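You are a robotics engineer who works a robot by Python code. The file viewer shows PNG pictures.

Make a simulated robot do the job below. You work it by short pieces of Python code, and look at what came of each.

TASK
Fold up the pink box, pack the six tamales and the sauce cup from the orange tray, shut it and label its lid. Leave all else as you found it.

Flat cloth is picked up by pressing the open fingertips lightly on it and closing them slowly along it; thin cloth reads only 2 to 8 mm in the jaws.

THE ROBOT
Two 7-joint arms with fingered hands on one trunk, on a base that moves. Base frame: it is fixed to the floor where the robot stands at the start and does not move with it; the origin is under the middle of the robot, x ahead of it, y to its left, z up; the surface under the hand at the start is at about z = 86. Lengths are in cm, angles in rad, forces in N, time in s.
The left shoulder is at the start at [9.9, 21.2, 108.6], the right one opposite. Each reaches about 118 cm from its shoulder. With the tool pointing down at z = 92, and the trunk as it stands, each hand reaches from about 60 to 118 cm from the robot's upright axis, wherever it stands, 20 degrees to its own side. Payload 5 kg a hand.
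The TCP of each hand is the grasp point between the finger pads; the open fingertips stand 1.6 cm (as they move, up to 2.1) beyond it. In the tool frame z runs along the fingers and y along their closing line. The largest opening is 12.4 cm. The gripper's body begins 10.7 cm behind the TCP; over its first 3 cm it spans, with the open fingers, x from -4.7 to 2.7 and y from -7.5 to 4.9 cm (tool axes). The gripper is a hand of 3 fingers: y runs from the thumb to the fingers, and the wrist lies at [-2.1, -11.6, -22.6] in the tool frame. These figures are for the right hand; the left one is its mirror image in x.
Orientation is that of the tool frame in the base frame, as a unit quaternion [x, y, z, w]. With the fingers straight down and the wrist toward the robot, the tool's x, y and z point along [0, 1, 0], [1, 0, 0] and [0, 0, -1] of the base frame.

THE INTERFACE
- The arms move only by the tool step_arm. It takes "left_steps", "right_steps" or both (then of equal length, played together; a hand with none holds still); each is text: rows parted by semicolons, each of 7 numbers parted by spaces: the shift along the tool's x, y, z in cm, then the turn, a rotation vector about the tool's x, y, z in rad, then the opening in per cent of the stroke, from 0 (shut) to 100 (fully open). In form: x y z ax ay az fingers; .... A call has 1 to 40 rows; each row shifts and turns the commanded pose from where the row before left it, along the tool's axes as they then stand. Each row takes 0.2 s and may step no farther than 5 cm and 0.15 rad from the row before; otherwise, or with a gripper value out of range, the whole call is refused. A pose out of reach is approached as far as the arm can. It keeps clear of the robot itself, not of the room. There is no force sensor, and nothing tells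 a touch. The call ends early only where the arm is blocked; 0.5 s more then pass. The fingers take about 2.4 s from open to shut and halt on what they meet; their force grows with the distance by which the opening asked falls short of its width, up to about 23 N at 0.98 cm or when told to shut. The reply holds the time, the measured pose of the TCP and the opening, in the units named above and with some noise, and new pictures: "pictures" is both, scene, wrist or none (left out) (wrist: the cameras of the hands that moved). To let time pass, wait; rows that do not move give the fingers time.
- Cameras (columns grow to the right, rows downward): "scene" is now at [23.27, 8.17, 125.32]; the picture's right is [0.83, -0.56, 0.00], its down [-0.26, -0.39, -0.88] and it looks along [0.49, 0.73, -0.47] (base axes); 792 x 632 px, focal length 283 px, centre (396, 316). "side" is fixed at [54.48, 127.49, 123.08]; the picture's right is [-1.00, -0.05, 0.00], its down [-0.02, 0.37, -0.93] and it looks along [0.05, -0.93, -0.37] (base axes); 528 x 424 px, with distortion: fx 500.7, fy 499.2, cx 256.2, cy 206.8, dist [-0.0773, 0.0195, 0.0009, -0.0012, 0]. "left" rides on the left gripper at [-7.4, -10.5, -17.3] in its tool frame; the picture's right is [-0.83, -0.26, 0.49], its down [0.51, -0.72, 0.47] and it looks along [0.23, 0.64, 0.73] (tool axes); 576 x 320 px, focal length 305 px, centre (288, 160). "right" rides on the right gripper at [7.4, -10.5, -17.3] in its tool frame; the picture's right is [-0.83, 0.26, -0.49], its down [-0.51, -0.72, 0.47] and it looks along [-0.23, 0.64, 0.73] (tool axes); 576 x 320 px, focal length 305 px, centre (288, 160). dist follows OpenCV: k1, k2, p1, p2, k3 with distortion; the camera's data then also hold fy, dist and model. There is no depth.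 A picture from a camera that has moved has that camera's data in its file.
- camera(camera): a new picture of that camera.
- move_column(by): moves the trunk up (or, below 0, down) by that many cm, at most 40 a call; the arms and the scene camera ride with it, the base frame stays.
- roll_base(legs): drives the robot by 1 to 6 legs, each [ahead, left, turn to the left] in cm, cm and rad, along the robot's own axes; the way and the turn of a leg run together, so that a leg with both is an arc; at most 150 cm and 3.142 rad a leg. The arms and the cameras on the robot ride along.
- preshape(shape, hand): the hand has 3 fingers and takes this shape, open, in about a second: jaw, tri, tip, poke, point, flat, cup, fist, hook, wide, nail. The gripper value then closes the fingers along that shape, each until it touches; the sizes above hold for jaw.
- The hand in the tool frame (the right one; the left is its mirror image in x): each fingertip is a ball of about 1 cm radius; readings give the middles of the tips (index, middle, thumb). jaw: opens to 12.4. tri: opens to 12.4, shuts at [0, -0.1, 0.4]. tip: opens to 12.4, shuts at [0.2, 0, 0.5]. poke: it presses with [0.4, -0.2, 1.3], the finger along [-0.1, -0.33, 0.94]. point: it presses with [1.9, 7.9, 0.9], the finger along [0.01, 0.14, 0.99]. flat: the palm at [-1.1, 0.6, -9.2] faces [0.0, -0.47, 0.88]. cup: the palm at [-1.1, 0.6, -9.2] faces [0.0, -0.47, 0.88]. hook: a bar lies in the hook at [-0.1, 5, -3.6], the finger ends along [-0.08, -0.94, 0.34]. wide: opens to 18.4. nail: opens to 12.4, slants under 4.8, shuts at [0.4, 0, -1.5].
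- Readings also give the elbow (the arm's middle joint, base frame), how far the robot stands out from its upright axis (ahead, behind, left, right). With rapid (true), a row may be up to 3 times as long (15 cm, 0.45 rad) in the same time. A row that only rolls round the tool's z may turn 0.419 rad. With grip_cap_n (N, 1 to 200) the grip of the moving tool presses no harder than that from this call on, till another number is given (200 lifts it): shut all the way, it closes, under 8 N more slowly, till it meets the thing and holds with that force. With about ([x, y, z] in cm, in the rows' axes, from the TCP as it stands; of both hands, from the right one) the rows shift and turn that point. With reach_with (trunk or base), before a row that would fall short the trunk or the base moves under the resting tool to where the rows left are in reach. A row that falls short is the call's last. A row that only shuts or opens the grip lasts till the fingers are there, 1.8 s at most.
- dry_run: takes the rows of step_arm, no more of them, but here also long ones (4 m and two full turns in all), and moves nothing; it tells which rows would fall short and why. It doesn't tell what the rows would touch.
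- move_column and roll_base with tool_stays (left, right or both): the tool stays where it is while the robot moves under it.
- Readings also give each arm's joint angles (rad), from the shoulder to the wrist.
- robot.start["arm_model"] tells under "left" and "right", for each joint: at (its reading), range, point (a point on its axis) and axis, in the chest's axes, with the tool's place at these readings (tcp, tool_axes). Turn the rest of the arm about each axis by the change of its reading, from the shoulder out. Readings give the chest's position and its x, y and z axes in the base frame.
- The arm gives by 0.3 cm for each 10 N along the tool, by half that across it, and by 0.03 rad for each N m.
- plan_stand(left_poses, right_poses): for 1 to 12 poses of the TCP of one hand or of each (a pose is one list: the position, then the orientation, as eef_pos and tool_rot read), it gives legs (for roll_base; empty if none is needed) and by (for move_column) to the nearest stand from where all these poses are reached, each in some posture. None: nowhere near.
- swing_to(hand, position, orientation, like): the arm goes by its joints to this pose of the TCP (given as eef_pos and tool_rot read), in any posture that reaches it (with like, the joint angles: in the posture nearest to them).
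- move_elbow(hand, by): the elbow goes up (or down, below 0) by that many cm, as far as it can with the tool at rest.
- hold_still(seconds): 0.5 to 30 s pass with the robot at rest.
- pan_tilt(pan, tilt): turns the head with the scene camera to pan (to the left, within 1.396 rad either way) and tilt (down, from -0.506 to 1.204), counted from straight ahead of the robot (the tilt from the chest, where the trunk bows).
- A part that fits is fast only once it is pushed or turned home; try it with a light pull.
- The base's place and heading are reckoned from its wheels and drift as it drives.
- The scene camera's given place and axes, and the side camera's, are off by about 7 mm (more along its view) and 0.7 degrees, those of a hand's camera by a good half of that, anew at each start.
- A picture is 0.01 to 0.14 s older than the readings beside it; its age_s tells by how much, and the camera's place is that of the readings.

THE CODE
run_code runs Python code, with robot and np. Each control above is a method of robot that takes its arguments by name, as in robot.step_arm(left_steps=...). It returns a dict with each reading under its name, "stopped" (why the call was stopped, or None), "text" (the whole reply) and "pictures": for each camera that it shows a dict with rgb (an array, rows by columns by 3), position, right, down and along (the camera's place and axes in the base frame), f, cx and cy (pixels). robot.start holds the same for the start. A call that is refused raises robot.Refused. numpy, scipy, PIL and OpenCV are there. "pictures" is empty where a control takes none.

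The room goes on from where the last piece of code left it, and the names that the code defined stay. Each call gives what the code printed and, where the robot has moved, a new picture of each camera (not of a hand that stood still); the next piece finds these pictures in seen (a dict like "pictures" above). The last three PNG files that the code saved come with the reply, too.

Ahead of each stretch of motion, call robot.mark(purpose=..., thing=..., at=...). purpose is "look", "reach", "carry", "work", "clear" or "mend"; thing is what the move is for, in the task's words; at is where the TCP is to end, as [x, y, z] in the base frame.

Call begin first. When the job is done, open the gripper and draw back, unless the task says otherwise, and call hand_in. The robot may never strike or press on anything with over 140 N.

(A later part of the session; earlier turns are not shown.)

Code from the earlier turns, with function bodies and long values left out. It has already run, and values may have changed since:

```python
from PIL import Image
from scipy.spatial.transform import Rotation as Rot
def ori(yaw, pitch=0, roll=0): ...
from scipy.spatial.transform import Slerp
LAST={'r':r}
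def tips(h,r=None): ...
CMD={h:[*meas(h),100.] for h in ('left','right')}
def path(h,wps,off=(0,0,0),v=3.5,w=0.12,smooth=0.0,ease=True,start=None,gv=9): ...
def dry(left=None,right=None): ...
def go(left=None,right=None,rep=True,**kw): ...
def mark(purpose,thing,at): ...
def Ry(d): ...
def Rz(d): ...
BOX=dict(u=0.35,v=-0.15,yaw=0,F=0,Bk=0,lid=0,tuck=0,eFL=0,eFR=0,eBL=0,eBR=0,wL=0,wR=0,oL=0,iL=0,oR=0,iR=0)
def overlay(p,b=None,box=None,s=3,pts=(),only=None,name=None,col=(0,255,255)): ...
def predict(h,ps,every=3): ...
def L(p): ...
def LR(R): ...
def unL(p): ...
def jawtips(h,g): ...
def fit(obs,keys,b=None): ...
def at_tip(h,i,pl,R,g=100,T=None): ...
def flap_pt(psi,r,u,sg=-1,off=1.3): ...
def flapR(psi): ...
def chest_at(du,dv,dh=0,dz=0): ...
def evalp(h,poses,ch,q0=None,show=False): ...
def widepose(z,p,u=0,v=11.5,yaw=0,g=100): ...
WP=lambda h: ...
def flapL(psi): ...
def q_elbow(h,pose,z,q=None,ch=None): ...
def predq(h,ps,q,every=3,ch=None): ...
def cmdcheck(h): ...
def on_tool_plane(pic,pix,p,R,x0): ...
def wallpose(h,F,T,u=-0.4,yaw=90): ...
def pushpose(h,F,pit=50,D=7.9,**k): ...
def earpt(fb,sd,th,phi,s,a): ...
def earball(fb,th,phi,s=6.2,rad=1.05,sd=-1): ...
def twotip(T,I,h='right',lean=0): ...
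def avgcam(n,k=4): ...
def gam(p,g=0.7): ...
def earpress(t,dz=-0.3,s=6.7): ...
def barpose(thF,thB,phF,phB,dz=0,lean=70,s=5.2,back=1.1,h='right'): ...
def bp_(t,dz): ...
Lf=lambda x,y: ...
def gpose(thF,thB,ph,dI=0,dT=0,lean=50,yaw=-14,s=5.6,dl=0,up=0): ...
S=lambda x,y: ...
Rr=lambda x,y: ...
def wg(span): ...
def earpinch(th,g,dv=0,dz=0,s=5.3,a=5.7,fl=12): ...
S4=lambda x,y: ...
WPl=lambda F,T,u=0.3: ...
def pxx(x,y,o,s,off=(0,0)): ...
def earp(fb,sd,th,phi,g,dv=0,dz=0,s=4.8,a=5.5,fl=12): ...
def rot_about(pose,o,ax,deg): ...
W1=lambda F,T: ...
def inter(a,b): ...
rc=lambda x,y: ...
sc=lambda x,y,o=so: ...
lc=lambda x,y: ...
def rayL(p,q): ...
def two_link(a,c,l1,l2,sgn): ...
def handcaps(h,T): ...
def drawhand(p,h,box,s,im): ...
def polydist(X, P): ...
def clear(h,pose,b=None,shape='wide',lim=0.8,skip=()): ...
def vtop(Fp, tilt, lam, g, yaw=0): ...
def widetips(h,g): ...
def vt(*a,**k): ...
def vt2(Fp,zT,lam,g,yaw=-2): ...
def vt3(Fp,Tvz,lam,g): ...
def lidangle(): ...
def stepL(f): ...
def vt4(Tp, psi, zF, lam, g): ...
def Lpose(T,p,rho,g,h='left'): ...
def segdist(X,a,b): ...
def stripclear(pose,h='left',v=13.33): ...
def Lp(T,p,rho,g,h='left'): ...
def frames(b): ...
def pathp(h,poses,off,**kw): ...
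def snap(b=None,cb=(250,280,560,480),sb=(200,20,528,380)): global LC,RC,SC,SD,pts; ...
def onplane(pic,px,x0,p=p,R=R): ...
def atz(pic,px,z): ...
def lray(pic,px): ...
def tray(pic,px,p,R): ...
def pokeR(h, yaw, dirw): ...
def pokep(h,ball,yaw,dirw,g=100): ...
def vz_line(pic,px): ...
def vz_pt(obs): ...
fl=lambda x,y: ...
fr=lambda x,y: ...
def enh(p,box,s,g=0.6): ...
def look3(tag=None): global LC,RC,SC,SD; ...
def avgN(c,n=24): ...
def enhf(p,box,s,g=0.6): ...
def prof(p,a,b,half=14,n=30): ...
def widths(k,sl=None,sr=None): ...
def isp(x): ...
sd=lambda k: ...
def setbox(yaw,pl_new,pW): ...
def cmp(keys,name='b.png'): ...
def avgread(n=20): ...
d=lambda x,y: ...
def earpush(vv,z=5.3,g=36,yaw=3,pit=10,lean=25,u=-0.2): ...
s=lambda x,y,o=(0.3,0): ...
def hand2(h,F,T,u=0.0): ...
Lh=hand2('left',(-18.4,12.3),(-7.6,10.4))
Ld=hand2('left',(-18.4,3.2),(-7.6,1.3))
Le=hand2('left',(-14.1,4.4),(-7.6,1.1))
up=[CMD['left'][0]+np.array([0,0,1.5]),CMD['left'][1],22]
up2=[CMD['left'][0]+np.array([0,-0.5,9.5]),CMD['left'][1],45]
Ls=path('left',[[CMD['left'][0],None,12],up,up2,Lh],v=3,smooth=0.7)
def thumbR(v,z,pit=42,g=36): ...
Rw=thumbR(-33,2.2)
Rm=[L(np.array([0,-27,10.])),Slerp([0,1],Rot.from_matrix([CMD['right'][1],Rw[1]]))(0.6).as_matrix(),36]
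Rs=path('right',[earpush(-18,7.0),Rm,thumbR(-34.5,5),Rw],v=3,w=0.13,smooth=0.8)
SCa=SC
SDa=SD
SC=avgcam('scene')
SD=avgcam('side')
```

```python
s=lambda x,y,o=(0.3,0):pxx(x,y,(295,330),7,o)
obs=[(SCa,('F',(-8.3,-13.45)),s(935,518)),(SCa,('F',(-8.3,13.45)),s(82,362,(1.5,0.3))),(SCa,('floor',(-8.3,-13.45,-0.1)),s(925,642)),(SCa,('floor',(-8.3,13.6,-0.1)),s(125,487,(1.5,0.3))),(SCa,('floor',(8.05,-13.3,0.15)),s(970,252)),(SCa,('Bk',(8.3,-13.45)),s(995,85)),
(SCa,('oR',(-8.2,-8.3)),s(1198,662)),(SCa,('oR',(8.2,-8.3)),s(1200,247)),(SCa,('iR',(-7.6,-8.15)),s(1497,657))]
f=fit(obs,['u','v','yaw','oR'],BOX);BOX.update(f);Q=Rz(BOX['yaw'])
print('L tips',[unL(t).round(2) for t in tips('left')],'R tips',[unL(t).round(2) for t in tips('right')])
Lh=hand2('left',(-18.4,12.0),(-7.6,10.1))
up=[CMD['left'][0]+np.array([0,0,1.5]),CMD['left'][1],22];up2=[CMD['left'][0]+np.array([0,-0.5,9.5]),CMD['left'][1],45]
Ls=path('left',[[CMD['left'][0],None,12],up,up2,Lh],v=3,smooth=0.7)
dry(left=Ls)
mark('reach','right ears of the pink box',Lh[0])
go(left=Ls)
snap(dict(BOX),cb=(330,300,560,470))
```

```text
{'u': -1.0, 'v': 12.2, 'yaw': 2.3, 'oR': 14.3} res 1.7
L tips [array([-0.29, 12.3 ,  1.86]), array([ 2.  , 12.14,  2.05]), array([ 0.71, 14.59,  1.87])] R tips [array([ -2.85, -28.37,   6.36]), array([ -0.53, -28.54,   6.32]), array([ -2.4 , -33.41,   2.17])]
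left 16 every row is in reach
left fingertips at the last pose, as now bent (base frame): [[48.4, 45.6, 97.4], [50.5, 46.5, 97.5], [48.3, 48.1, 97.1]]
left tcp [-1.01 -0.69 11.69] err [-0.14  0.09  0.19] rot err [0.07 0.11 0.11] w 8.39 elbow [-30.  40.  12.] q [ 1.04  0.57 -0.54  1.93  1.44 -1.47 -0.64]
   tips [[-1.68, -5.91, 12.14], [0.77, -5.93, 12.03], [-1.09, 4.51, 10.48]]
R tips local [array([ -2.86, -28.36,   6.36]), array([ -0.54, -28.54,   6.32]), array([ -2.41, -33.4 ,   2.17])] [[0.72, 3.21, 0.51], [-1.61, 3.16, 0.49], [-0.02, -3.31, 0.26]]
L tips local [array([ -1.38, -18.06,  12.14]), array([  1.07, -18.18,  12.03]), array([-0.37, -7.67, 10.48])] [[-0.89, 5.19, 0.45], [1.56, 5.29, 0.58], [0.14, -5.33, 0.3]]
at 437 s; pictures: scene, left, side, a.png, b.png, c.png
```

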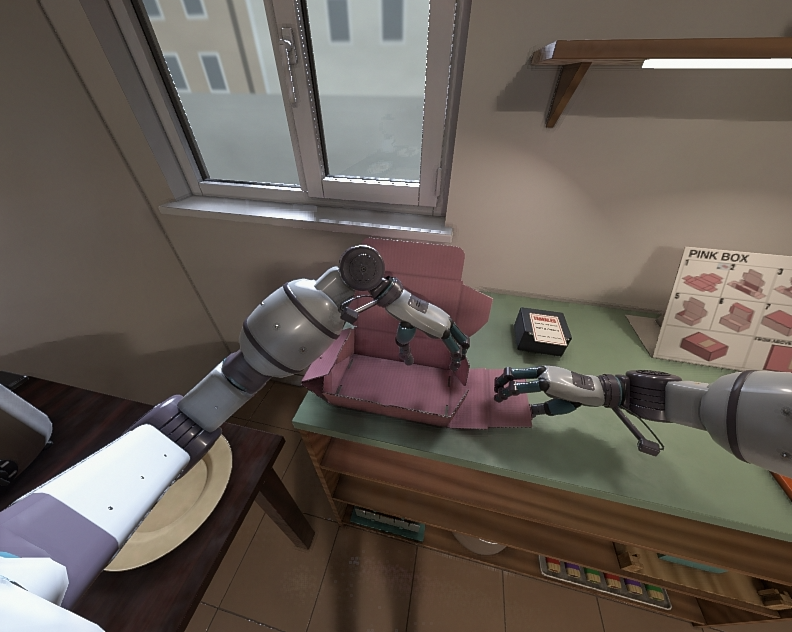

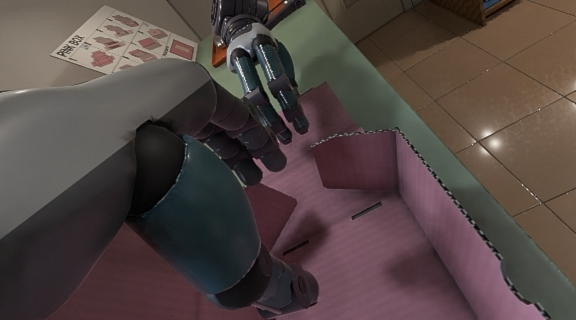

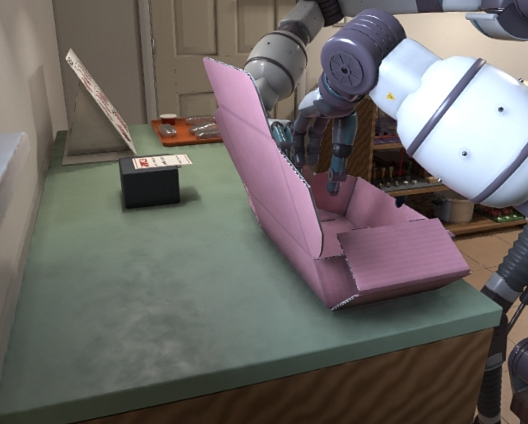

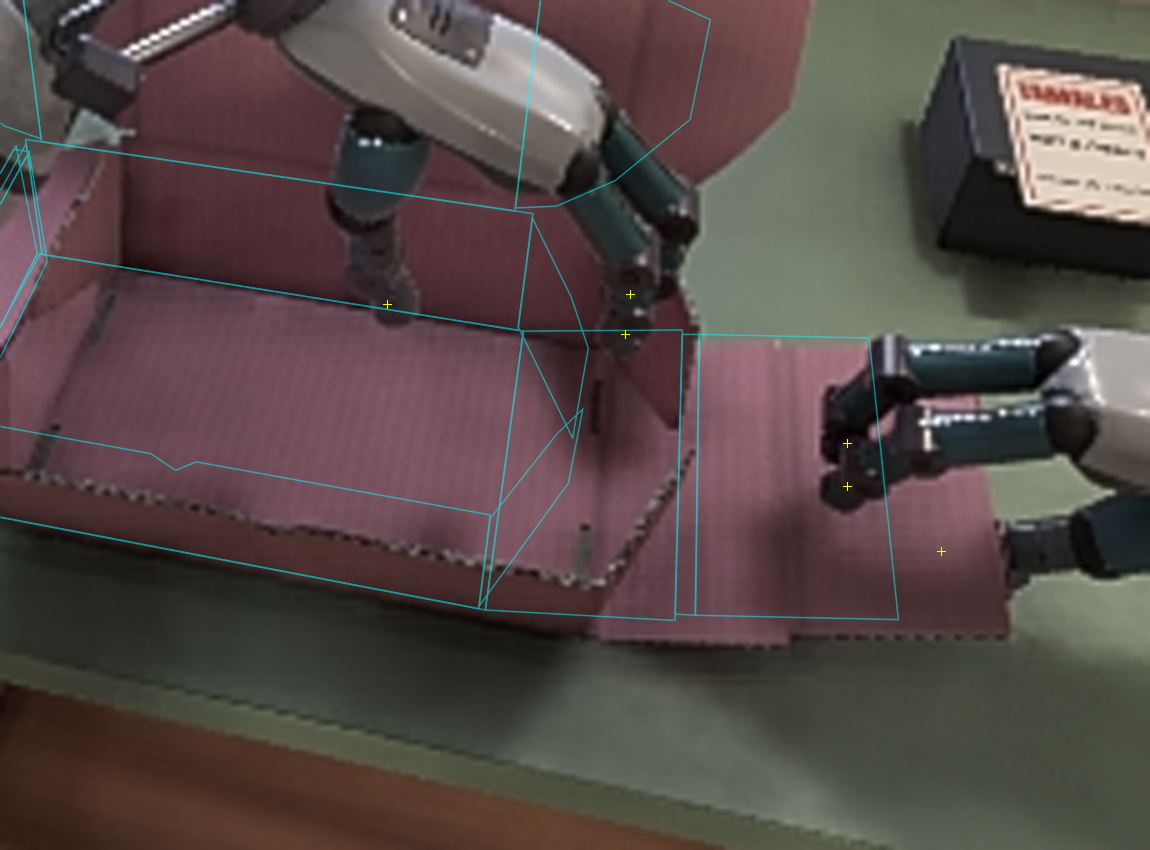

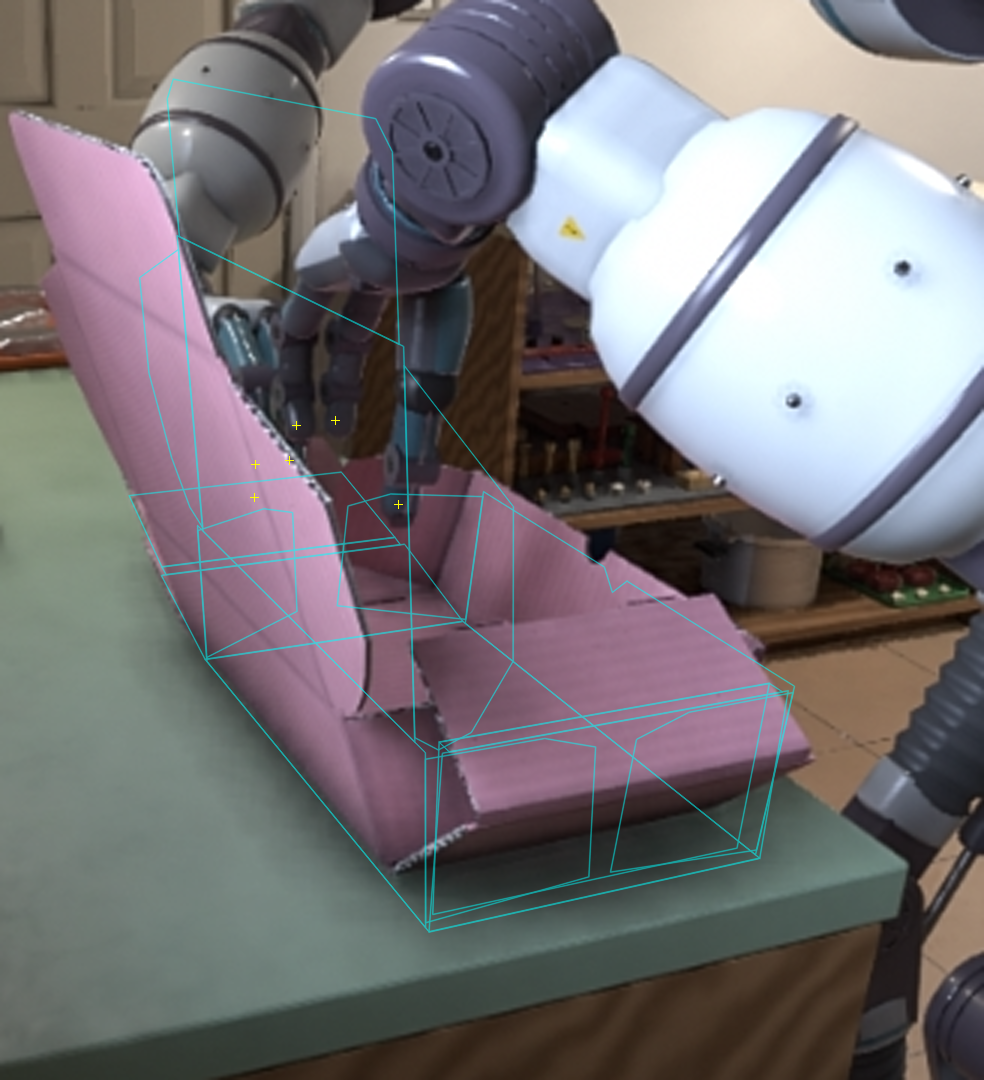

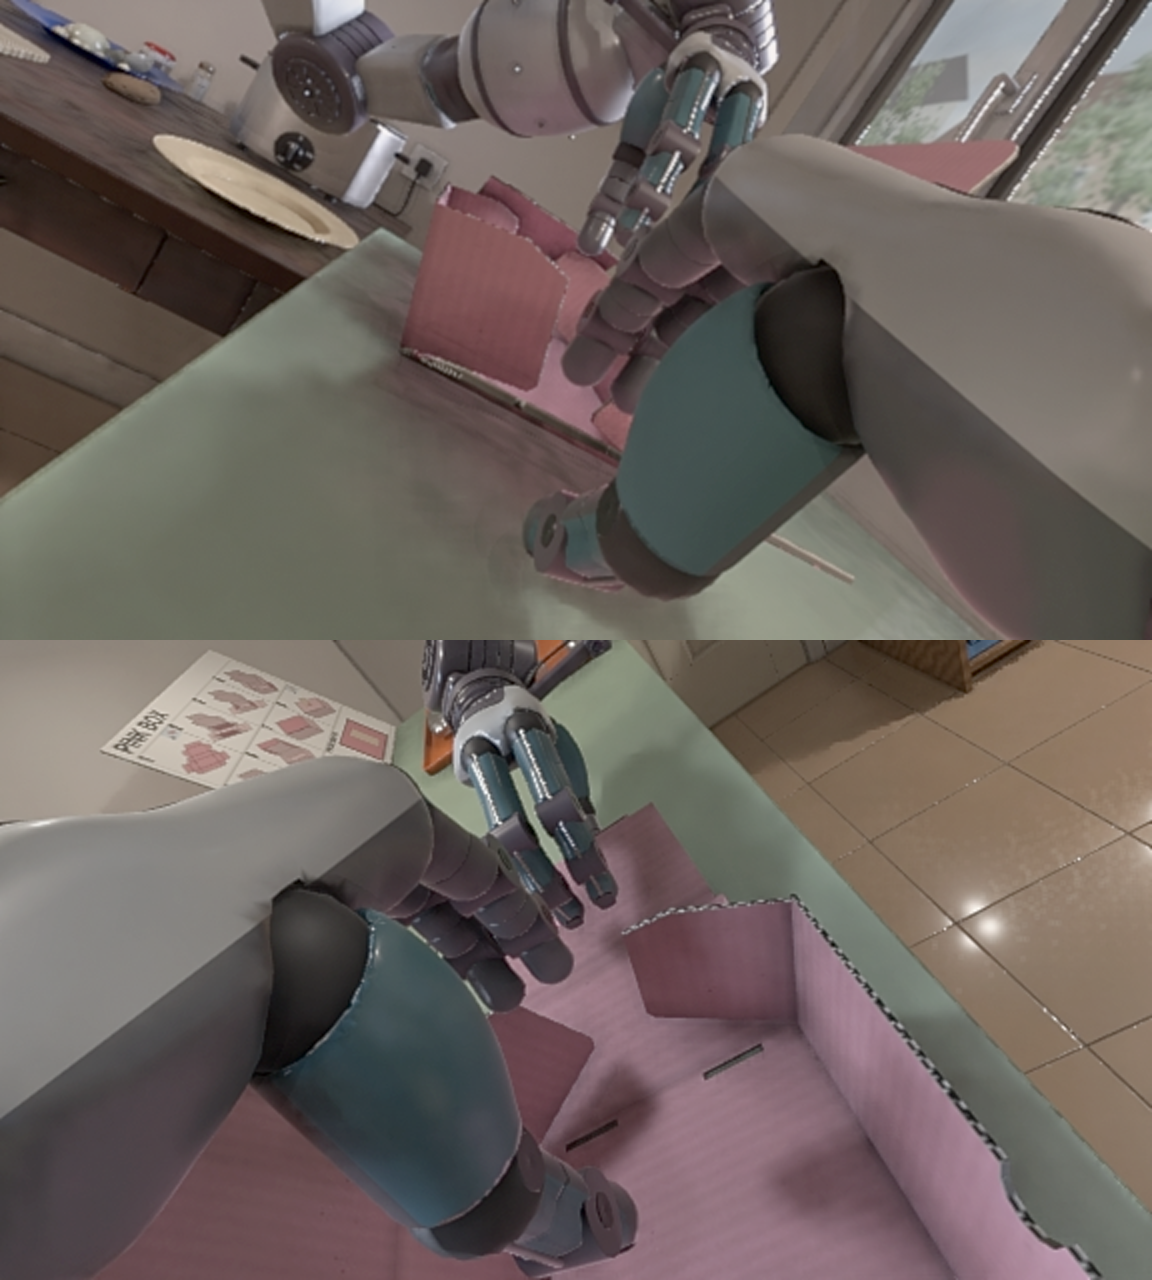

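```python
LC2=avgN('left');SD2=avgN('side');SC2=avgN('scene',12);RC2=avgN('right',12)
Image.fromarray(enhf(LC2,(270,130,430,270),10)).save('a.png')
Image.fromarray(enhf(SD2,(300,200,490,320),9,g=0.8)).save('b.png')
Image.fromarray(enhf(SC2,(290,320,545,440),7)).save('c.png')
```

```text
at 437 s; pictures: a.png, b.png, c.png
```

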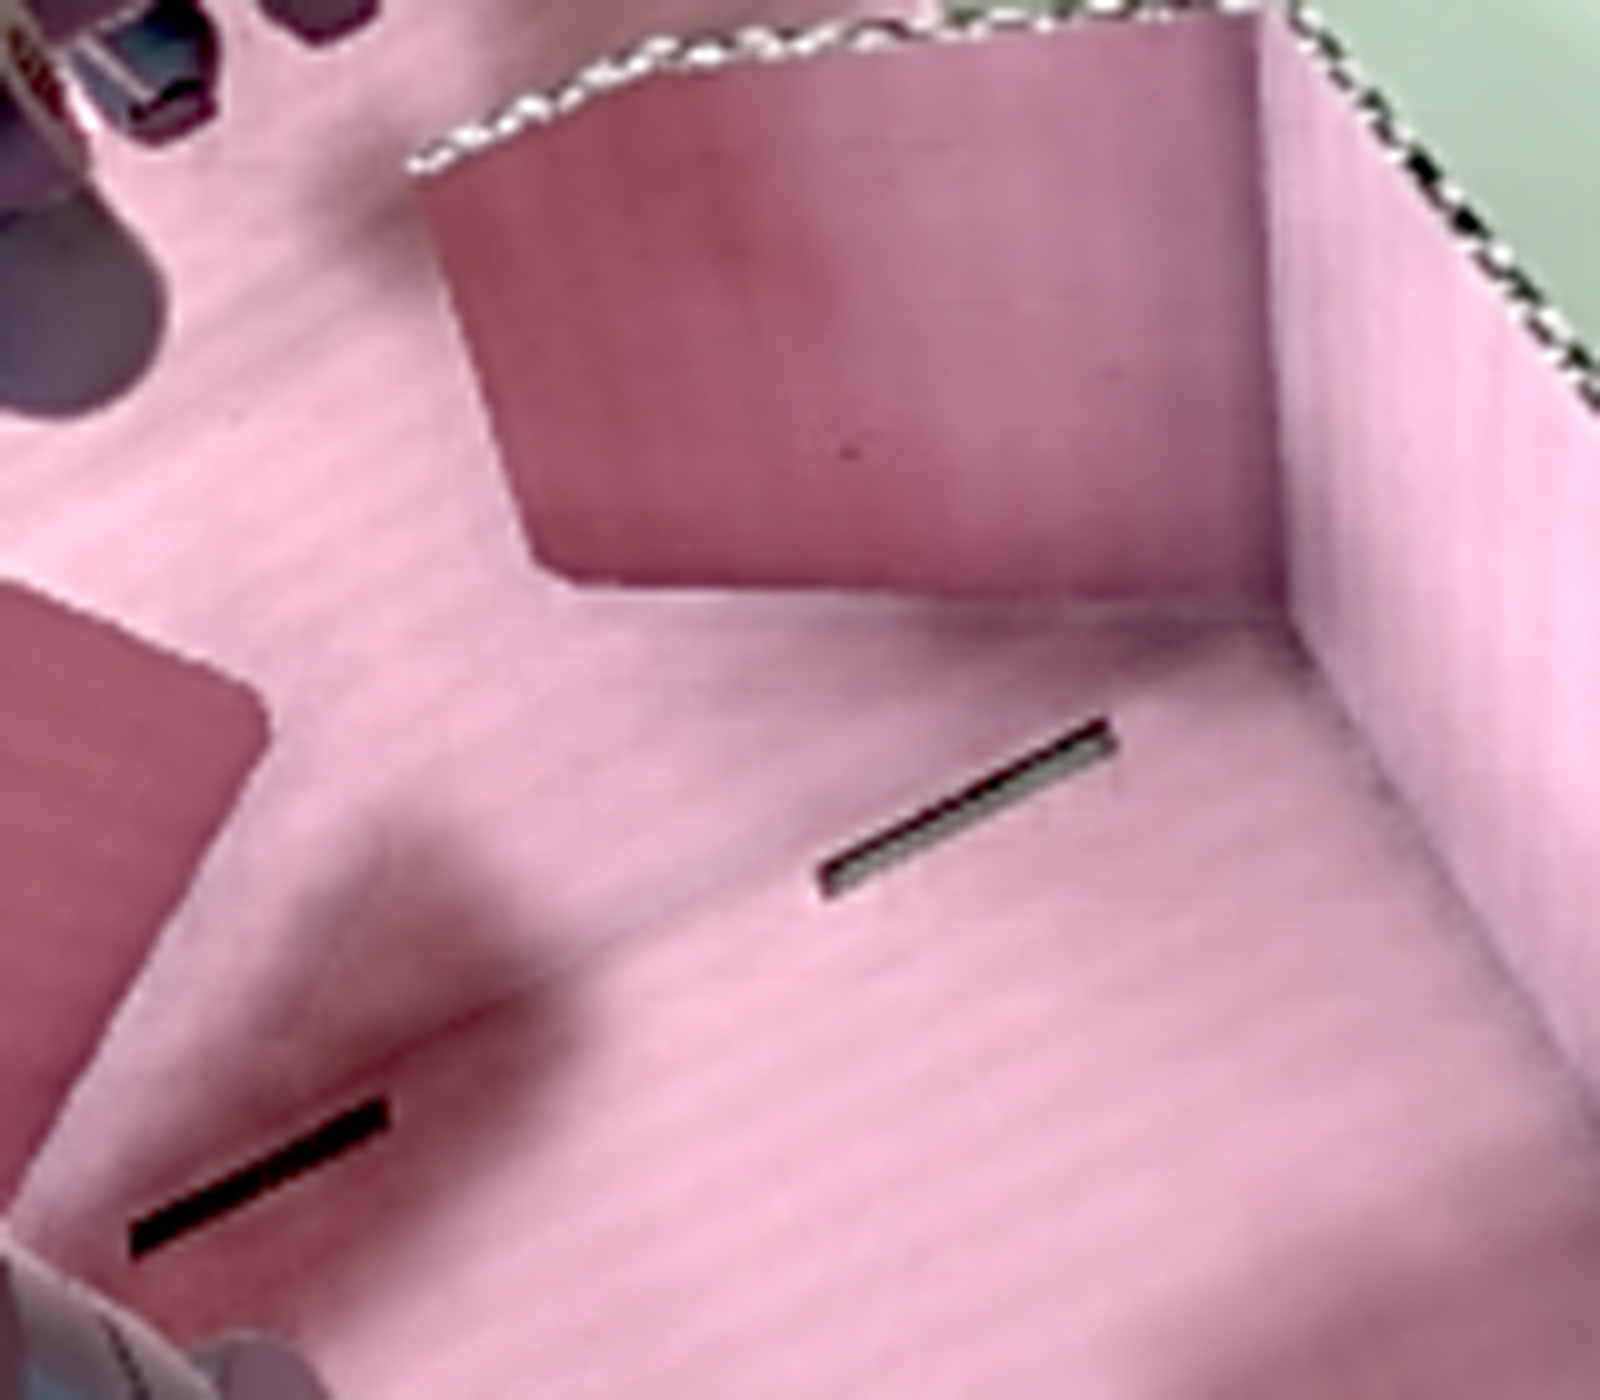

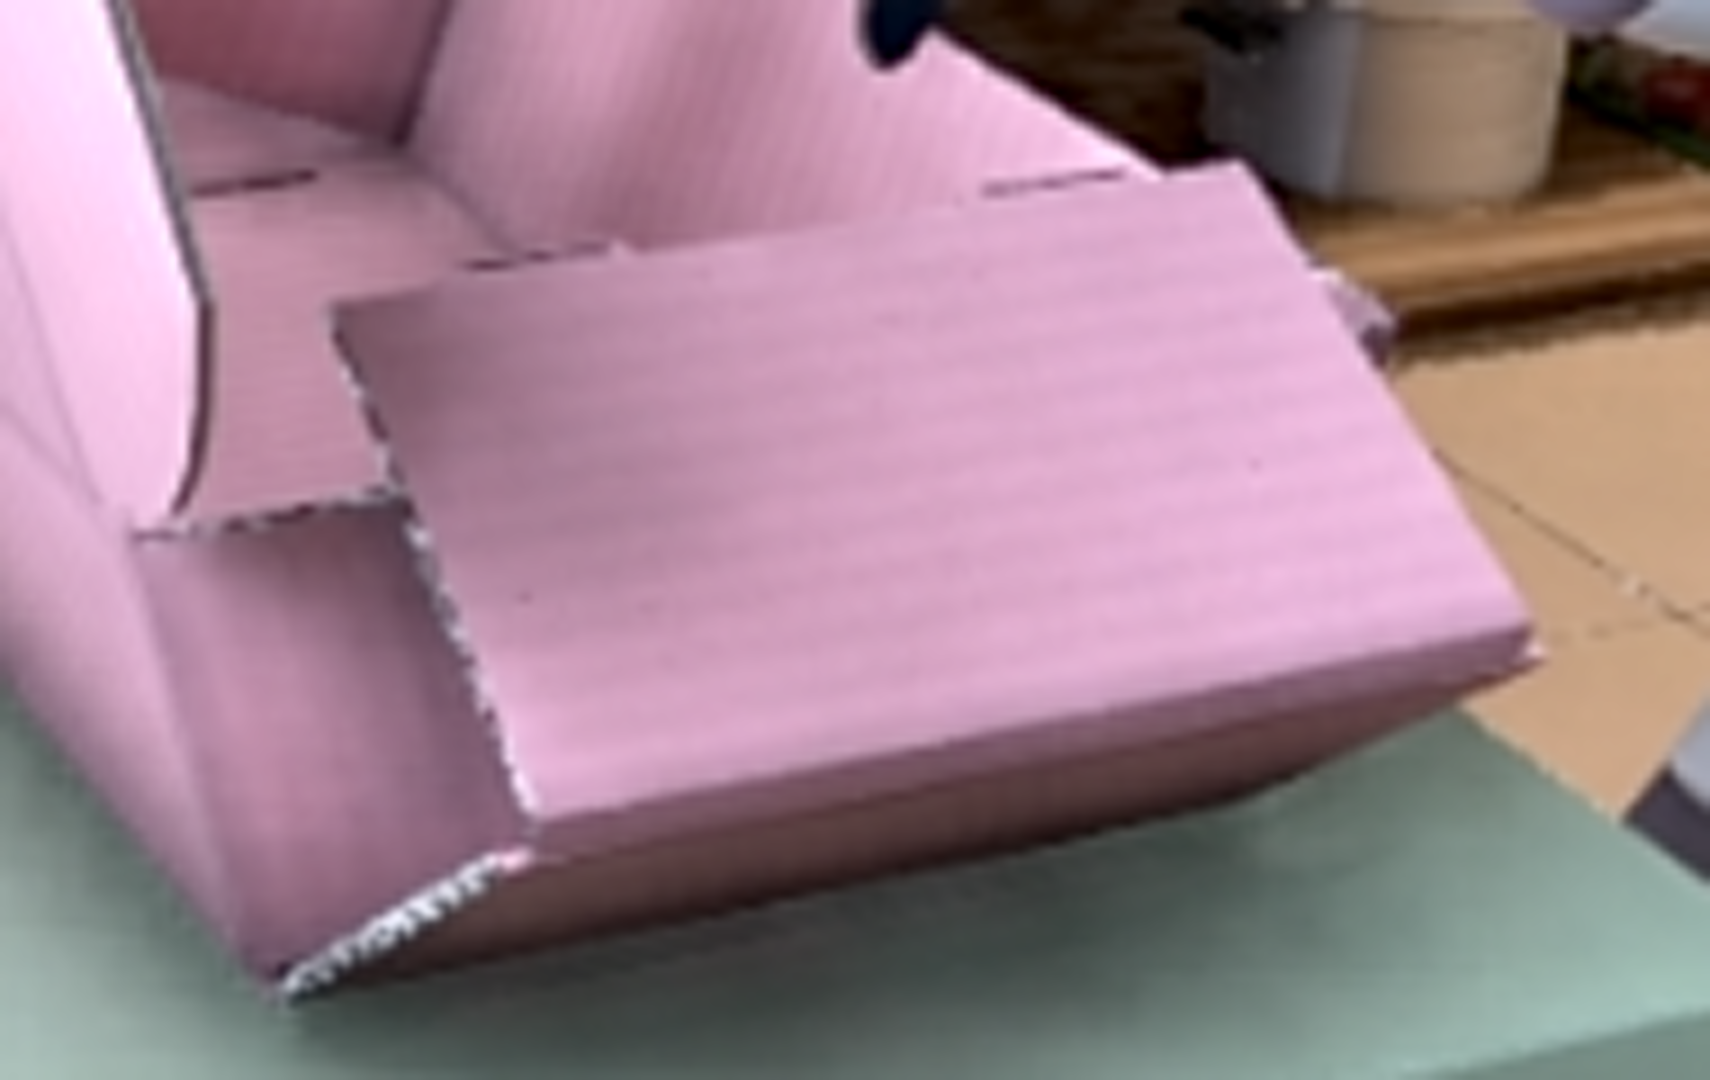

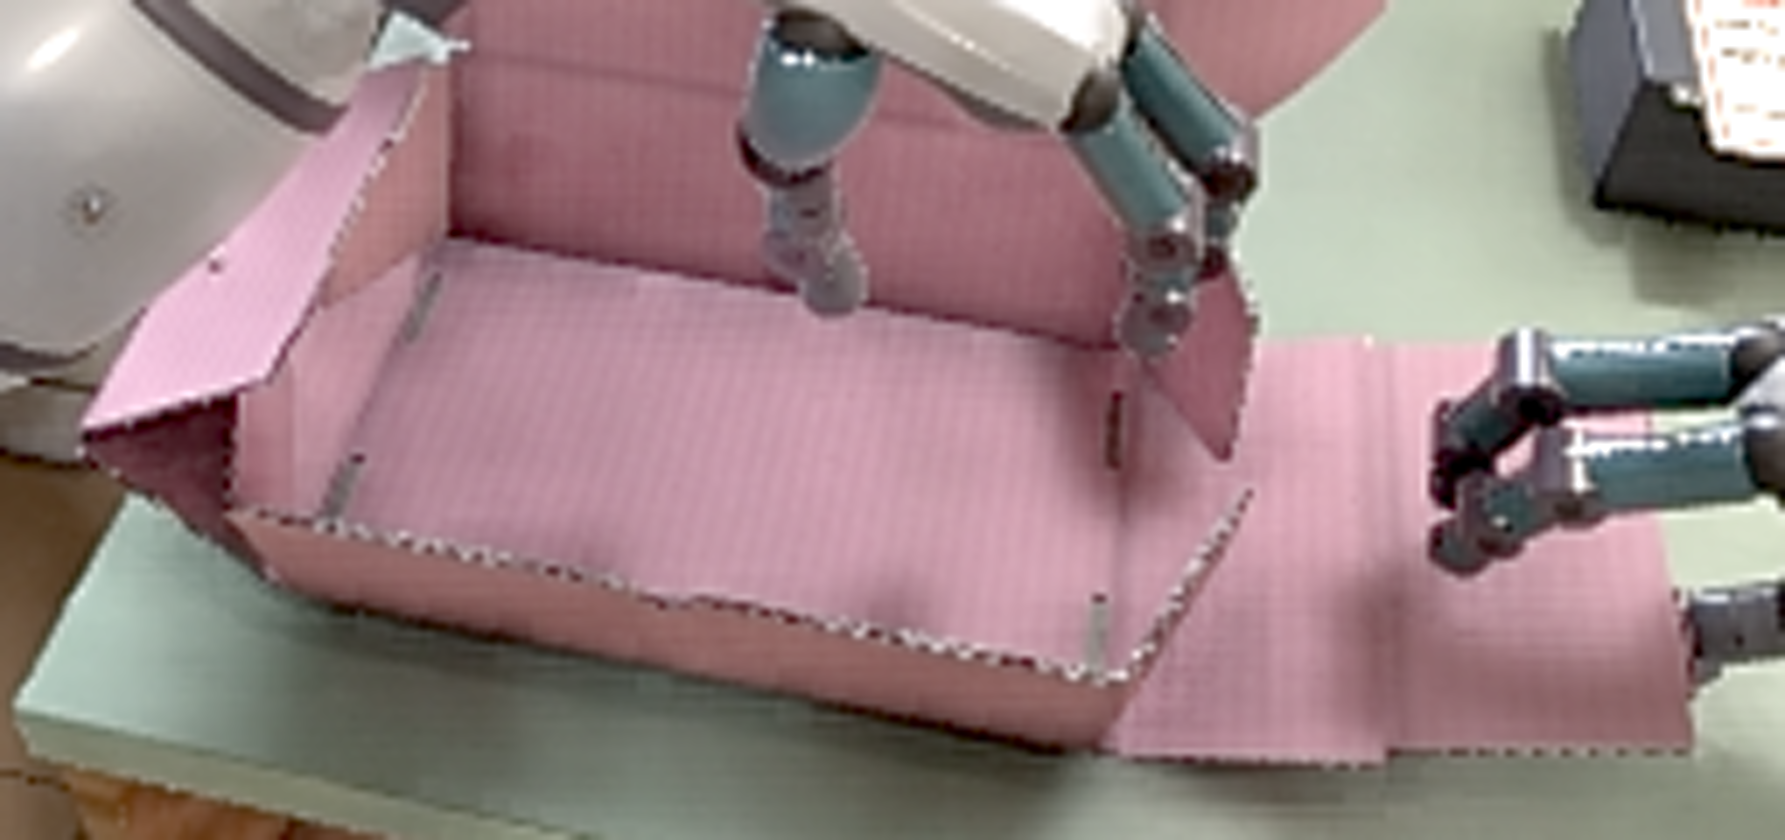

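```python
s=lambda x,y,o=(0.3,0):pxx(x,y,(290,320),7,o);d=lambda x,y:pxx(x,y,(300,200),9)
obs=[(SC2,('F',(-8.3,-13.45)),s(1125,680)),(SC2,('F',(-8.3,13.45)),s(228,512,(1.5,0.3))),(SC2,('floor',(-8.3,-13.6,-0.1)),s(1100,750)),(SC2,('floor',(8.05,13.3,0.15)),s(450,236,(1.3,0.3))),(SC2,('Bk',(8.3,13.45)),s(452,52,(1.3,0.3))),
(SC2,('oR',(-8.2,-8.3)),s(1385,765)),(SC2,('oR',(8.2,-8.3)),s(1370,338)),(SC2,('iR',(-7.6,-8.15)),s(1692,750)),(SC2,('oL',(-8.2,8.3)),s(78,445,(2,0.3))),(SC2,('iL',(-7.6,8.15)),s(268,380,(1.5,0.3))),(SC2,('iL',(7.6,8.15)),s(420,75,(1.5,0.3))),
(SC2,('eFR',(-6.6,-7.7)),s(1250,490)),(SC2,('eBR',(0.25,-7.7)),s(1225,460)),(SC2,('eBL',(0.25,7.7)),s(325,305,(1.5,0.3)))]
b0=dict(BOX,v=6,F=68,Bk=68,oL=35,iL=100,eFL=65,eBL=65)
f=fit(obs,['u','v','yaw','oR','F','Bk','oL','iL','eFR','eBR','eBL'],b0);BOX.update(b0);BOX.update(f);Q=Rz(BOX['yaw'])
obs2=[(SD2,('oL',(8.2,8.3)),d(505,865)),(SD2,('oL',(-8.2,8.3)),d(1543,655)),(SD2,('iL',(7.6,8.15)),d(328,305)),(SD2,('iL',(-7.6,8.15)),d(1240,163)),(SD2,('floor',(8.2,13.75)),d(285,993)),(SD2,('Bk',(8.3,13.45)),d(135,540))]
f2=fit(obs2,['u','v','oL','iL','Bk'],BOX)
l=lambda x,y:unL(atz(LC2,pxx(x,y,(270,130),10,(-9,-9)),0.29)).round(2)
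for n,q in dict(fs1=(818,868),fs2=(1105,717),fs3=(1120,745),fs4=(830,897),bs1=(130,1228),bs2=(380,1098),bs3=(392,1125),bs4=(137,1258),fold1=(550,975),fold2=(400,1052),fold3=(760,855),earroot=(1285,615)).items(): print(n,l(*q))
overlay(SC2,BOX,(290,230,545,440),6,name='a.png');overlay(SD2,BOX,(200,50,490,320),5,name='b.png');
```

```text
{'u': -0.9, 'v': 7.7, 'yaw': 1.9, 'oR': 15.9, 'F': 71.9, 'Bk': 72.0, 'oL': 36.5, 'iL': 113.3, 'eFR': 62.6, 'eBR': 63.0, 'eBL': 69.7} res 2.3
{'u': -2.0, 'v': 8.4, 'oL': 44.3, 'iL': 106.2, 'Bk': 71.1} res 1.0
fs1 [ -3.38 -13.15   0.29]
fs2 [ -6.61 -13.21   0.29]
fs3 [ -6.6  -12.84   0.29]
fs4 [ -3.37 -12.79   0.29]
bs1 [  5.03 -13.04   0.29]
bs2 [  1.86 -13.07   0.29]
bs3 [  1.81 -12.72   0.29]
bs4 [  5.02 -12.67   0.29]
fold1 [ -0.34 -13.47   0.29]
fold2 [  1.5  -13.46   0.29]
fold3 [ -2.88 -13.6    0.29]
earroot [ -8.59 -13.31   0.29]
at 437 s; pictures: a.png, b.png
```

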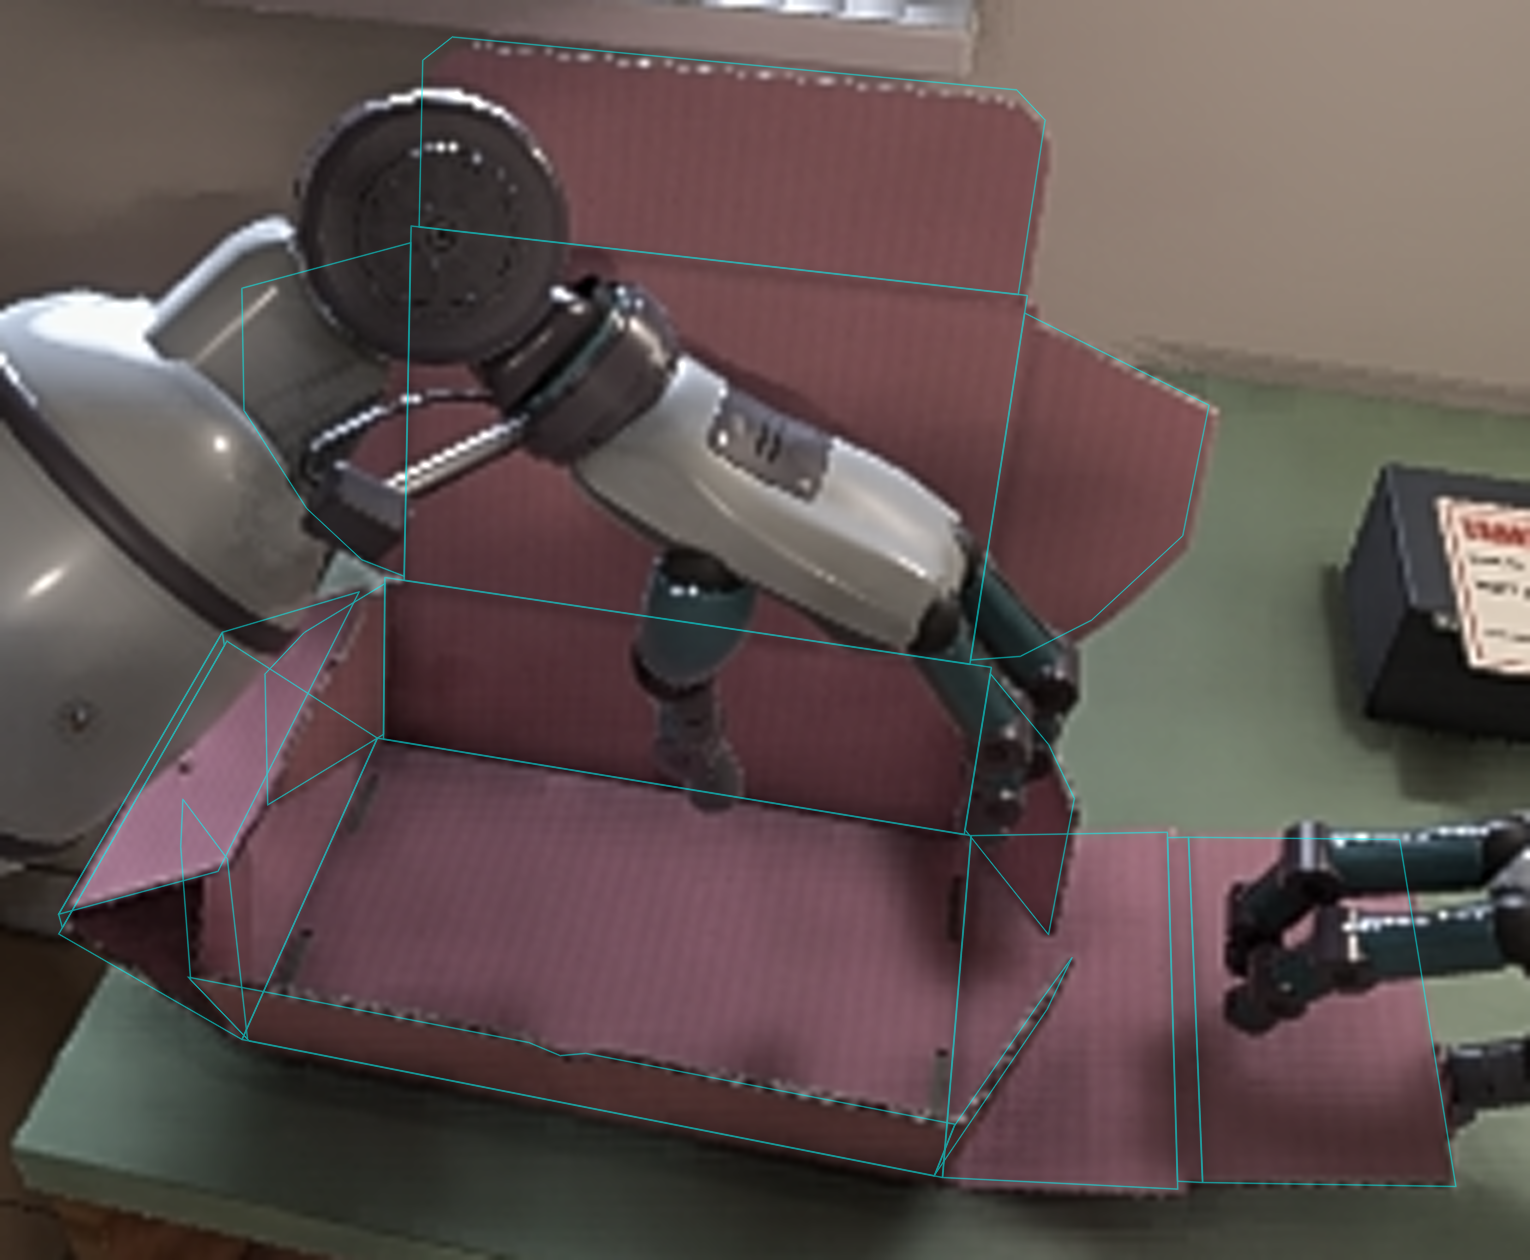

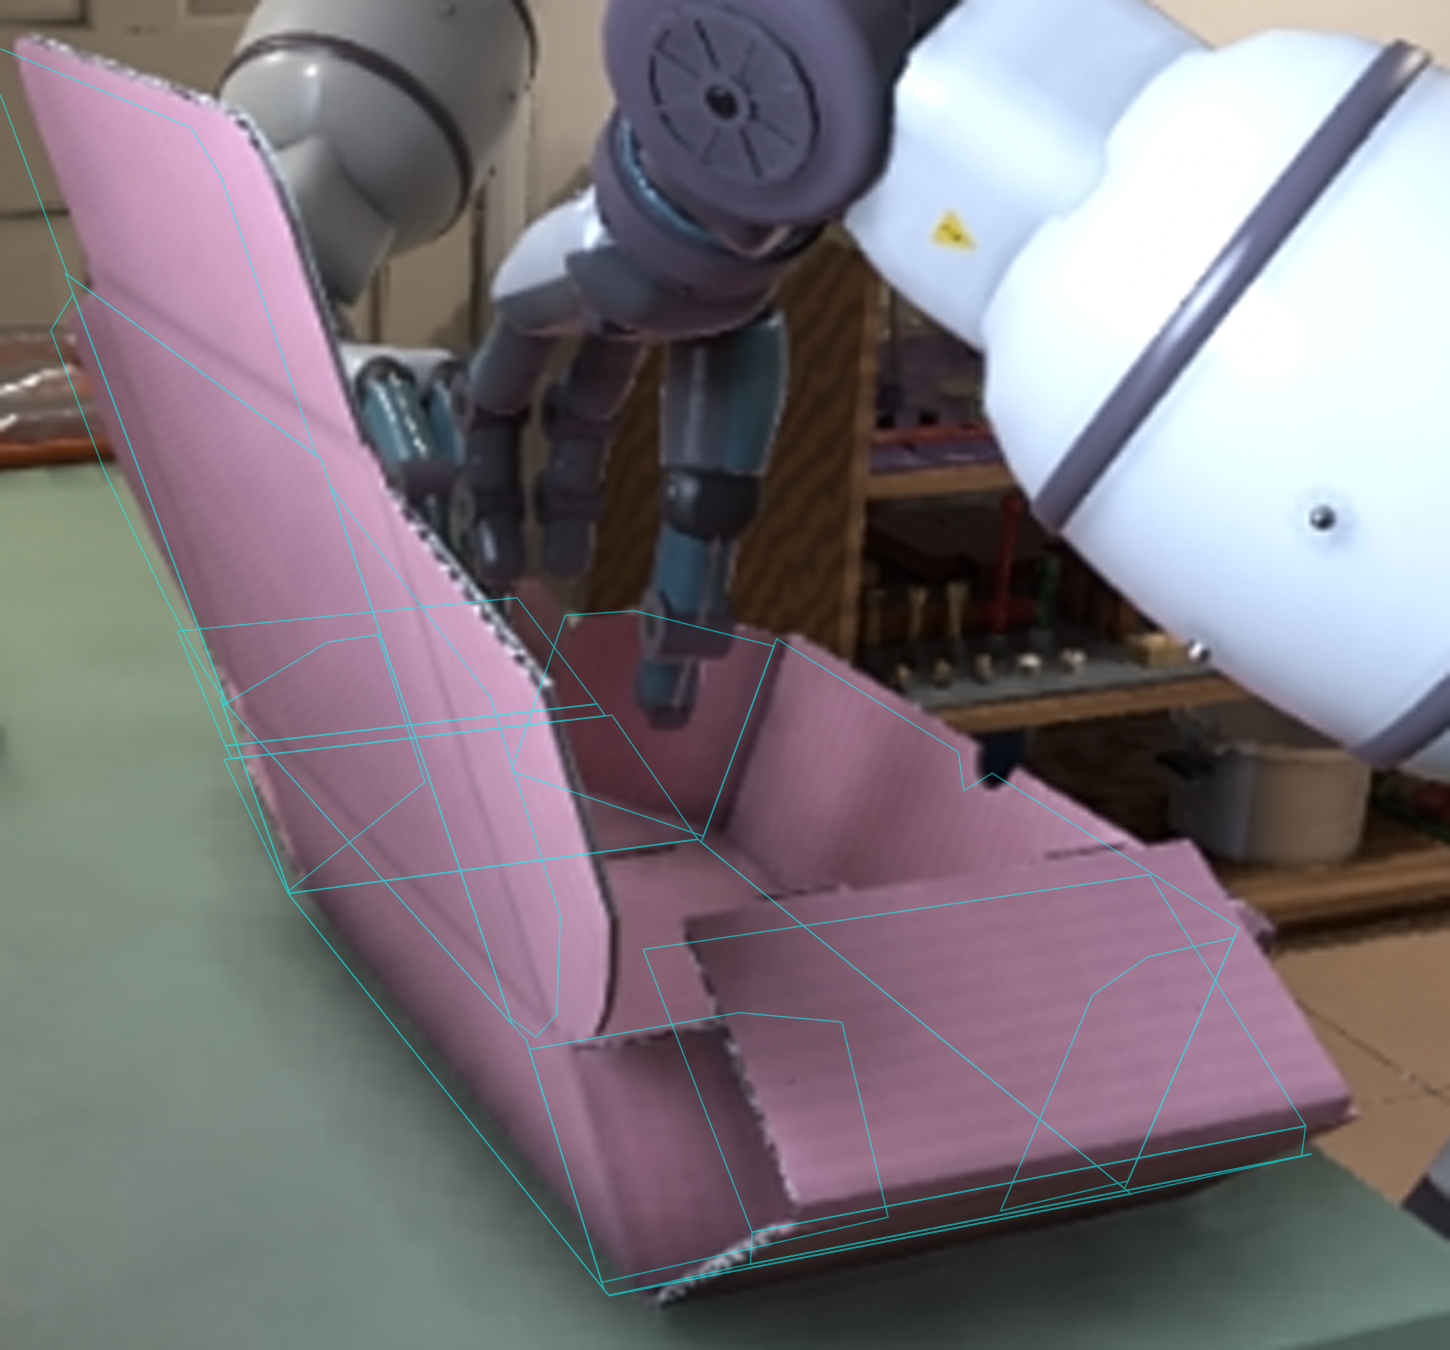

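```python
BOX.update(u=-1.1,v=7.75,yaw=1.9,oL=42,iL=108,eFL=68,eBL=69,eFR=63,eBR=63,oR=15.5,F=72,Bk=72);Q=Rz(BOX['yaw'])
def showV(e,b=None):
    print([unL(e[0]+e[1]@t).round(2) for t in widetips('right',e[2])],clear('right',e,b,lim=0.6))
for T,zF in (((-9.9,-14.6,2.4),2.7),((-9.9,-13.6,2.4),2.7),((-9.9,-12.6,2.4),2.7),((-10.2,-13.6,3.0),3.0)):
    e=vt4(T,3.8,zF,65,100);showV(e)
    print('   wrist',(e[0]+e[1]@np.array([-2.1,-11.6,-22.6])).round(1))
Vp=vt4((-10.1,-20.5,5.2),3.8,5.5,65,100);showV(Vp)
p,R,g=CMD['right']
mid=[p+np.array([0,-3,9]),Slerp([0,1],Rot.from_matrix([R,Vp[1]]))(0.35).as_matrix(),70]
Rs=path('right',[[p+np.array([0,-5,1]),R,40],mid,[Vp[0]+np.array([0,-1.5,3]),Vp[1],100]],v=3,w=0.13,smooth=0.7)
predict('right',Rs+path('right',[vt4((-9.9,-12.6,2.4),3.8,2.7,65,100)],start=Rs[-1]))
for e in Rs[::2]: print(unL(e[0]).round(1),round(e[2]),clear('right',e,BOX,shape='jaw',lim=0.8))
```

```text
[array([ 10.28, -12.74,   3.93]), array([ 10.45, -13.77,   1.71]), array([ -9.9 , -14.5 ,   2.52])] {'f0-Bk': -0.33, 'f0-eBR': -0.21, 'f1-Bk': 0.55, 'th1-eFR': 0.24, 'th2-F': 0.29, 'th2-eFR': 0.22, 'palm-oR': 0.31, 'palm-sR': 0.14, 'palm-iR': -0.04, 'wrist-iR': -0.36}
   wrist [-10.2 -26.8   9.3]
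[array([ 10.28, -11.74,   3.93]), array([ 10.45, -12.77,   1.71]), array([ -9.9 , -13.5 ,   2.52])] {'f0-Bk': -0.33, 'f0-eBR': -0.24, 'f1-Bk': 0.51, 'th1-F': 0.3, 'th1-eFR': -0.65, 'th2-F': -0.55, 'th2-eFR': -0.61, 'palm-oR': 0.4, 'palm-sR': 0.38, 'palm-iR': 0.23, 'wrist-iR': -0.1}
   wrist [-10.2 -25.8   9.3]
[array([ 10.28, -10.74,   3.93]), array([ 10.45, -11.77,   1.71]), array([ -9.9 , -12.5 ,   2.52])] {'f0-eBR': -0.51, 'f0-Bk': -0.55, 'f1-Bk': 0.51, 'f1-eBR': 0.57, 'th0-eFR': 0.01, 'th1-F': -0.35, 'th1-eFR': -1.2, 'th2-F': -1.0, 'th2-eFR': -0.94, 'palm-eBR': -0.1, 'palm-iR': 0.5, 'wrist-iR': 0.17}
   wrist [-10.3 -24.8   9.3]
[array([ 10.  , -11.74,   4.23]), array([ 10.13, -12.77,   2.01]), array([-10.2 , -13.5 ,   3.12])] {'f0-Bk': -0.69, 'f0-eBR': -0.58, 'f1-Bk': 0.12, 'f1-eBR': 0.25, 'th1-F': 0.25, 'th1-eFR': -0.6, 'th2-F': -0.49, 'th2-eFR': -0.56, 'wrist-iR': 0.41}
   wrist [-10.4 -25.8   9.9]
[array([ 10.08, -18.64,   6.73]), array([ 10.25, -19.67,   4.51]), array([-10.1 , -20.4 ,   5.32])] {}
0 [ -1.9 -19.7   5. ] [ 1.94  0.99 -2.19  1.7   0.22  0.85  0.9 ] e 0.00 m 0.38 bulb,elb,wr [ -8. -51.  22.] [-28. -65.  40.] [ -0. -43.  14.]
3 [ -1.9 -23.1   8.1] [ 2.01  1.06 -2.22  1.73  0.25  0.86  1.04] e 0.00 m 0.34 bulb,elb,wr [-10. -54.  24.] [-31. -67.  42.] [ -1. -47.  16.]
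6 [ -1.8 -21.6  13. ] [ 2.09  1.12 -2.25  1.85  0.39  0.69  1.29] e 0.00 m 0.32 bulb,elb,wr [-12. -54.  27.] [-34. -68.  44.] [ -4. -46.  20.]
9 [ -1.4 -18.1  11.6] [ 2.01  1.11 -2.2   1.92  0.63  0.49  1.37] e 0.00 m 0.37 bulb,elb,wr [-14. -51.  25.] [-33. -68.  42.] [ -6. -42.  18.]
12 [ -0.9 -14.3   9.4] [ 1.8   1.1  -2.    1.98  0.96  0.24  1.32] e 0.00 m 0.53 bulb,elb,wr [-16. -48.  22.] [-33. -68.  37.] [ -9. -38.  16.]
15 [ -0.5 -11.7   7.8] [ 1.3   1.09 -1.42  2.02  1.06 -0.07  1.31] e 0.01 m 0.49 bulb,elb,wr [-18. -45.  19.] [-37. -67.  28.] [-10. -34.  15.]
18 [-0.6 -7.   4.9] [ 1.1   0.96 -1.21  1.99  0.89 -0.17  1.37] e 0.00 m 0.52 bulb,elb,wr [-18. -41.  14.] [-37. -64.  21.] [-10. -29.  12.]
21 [-0.6 -2.3  2. ] [ 1.    0.84 -1.13  1.95  0.77 -0.24  1.39] e 0.00 m 0.56 bulb,elb,wr [-18. -36.  10.] [-36. -60.  15.] [-10. -25.   9.]
[ -1.7 -27.4   5. ] 37 {'th1-iR': 0.48, 'th2-iR': 0.62}
[ -1.8 -30.7   6.5] 42 {}
[ -1.8 -30.4  10. ] 56 {}
[ -1.7 -29.3  13. ] 70 {}
[ -1.4 -27.   12.3] 77 {}
[ -0.9 -24.5  10.8] 85 {}
[ -0.5 -22.1   9.4] 92 {}
[ -0.2 -19.9   8.1] 99 {}
at 437 s; pictures: none, as the robot has not moved
```

```python
Vp=vt4((-10.1,-19.0,5.0),3.8,5.3,58,100);showV(Vp)
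p,R,g=CMD['right']
mid=[p+np.array([0,-3,9]),Slerp([0,1],Rot.from_matrix([R,Vp[1]]))(0.35).as_matrix(),70]
Rs=path('right',[[p+np.array([0,-5,1]),R,40],mid,Vp],v=3,w=0.13,smooth=0.7)
Lst=hand2('left',(17.3,10.7),(22.5,4.3),u=0.36)
La=hand2('left',(-3,17),(5.5,14.5),u=0.36);Lb=hand2('left',(17,17),(23.5,12),u=0.36)
Ls=path('left',[La,Lb,Lst],v=3.3,w=0.12,smooth=0.9)
predict('left',Ls)
for e in Ls[::2]+[Lst]: print(unL(e[0]).round(1),round(e[2]),clear('left',e,BOX,shape='jaw',lim=0.9))
for e in Rs[::2]+[Vp]: print(unL(e[0]).round(1),round(e[2]),clear('right',e,BOX,shape='jaw',lim=0.8))
dry(left=Ls,right=Rs)
```

```text
[array([ 10.07, -17.05,   6.46]), array([ 10.25, -18.35,   4.38]), array([-10.1 , -18.9 ,   5.12])] {}
0 [-0.9  0.2 12. ] [ 1.03  0.58 -0.53  1.93  1.46 -1.46 -0.66] e 0.00 m 0.55 bulb,elb,wr [-8. 24. 25.] [-30.  40.  12.] [ 1. 16. 32.]
3 [-1.1  7.7 15.2] [ 0.97  0.68 -0.38  1.92  1.63 -1.48 -0.76] e 0.00 m 0.53 bulb,elb,wr [-9. 32. 27.] [-33.  45.  13.] [ 0. 25. 34.]
6 [-1.4 16.7 15.7] [ 0.84  0.75 -0.18  1.83  1.85 -1.5  -0.96] e 0.00 m 0.51 bulb,elb,wr [-12.  41.  25.] [-38.  48.  12.] [ 0. 37. 31.]
9 [-1.7 25.5 14.7] [ 0.73  0.77 -0.01  1.67  2.04 -1.59 -1.16] e 0.00 m 0.42 bulb,elb,wr [-13.  49.  21.] [-42.  49.  12.] [-0. 48. 27.]
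12 [-1.8 28.   8.9] [ 0.66  0.68  0.06  1.48  2.16 -1.66 -1.35] e 0.00 m 0.35 bulb,elb,wr [-14.  51.  12.] [-44.  46.   8.] [-0. 53. 15.]
13 [-1.8 28.   7.8] [ 0.65  0.66  0.07  1.45  2.18 -1.67 -1.38] e 0.00 m 0.34 bulb,elb,wr [-14.  51.  10.] [-44.  45.   7.] [-0. 53. 13.]
[-0.1 -7.6 12. ] 70 {}
[-0.  -2.8 14.2] 62 {}
[-0.   2.9 15.8] 55 {}
[-0.   9.  15.7] 53 {}
[-0.  15.1 15.2] 51 {}
[-0.  19.6 13.3] 50 {}
[-0.  20.2  8.9] 50 {}
[-0.  20.2  7.8] 50 {}
[ -1.7 -27.4   5. ] 37 {'th1-iR': 0.47, 'th2-iR': 0.61}
[ -1.8 -30.7   6.4] 42 {}
[ -1.8 -30.4   9.9] 56 {}
[ -1.7 -29.2  12.8] 70 {}
[ -1.3 -26.3  11.5] 77 {}
[ -0.9 -23.1   9.2] 85 {}
[ -0.5 -19.9   6.8] 92 {'f0-eBR': 0.26}
[ -0.1 -17.2   4.8] 99 {'f0-eBR': -0.54}
[ -0.  -16.6   4.4] 100 {'f0-eBR': -0.7, 'f1-eBR': 0.76}
left 14 every row is in reach
left fingertips at the last pose, as now bent (base frame): [[39.0, 70.2, 97.6], [41.3, 71.0, 97.7], [37.6, 76.8, 89.5]]
right 16 every row is in reach
right fingertips at the last pose, as now bent (base frame): [[54.2, 41.4, 90.8], [54.7, 40.2, 88.8], [48.5, 38.1, 90.1]]
at 437 s; pictures: scene, side
```

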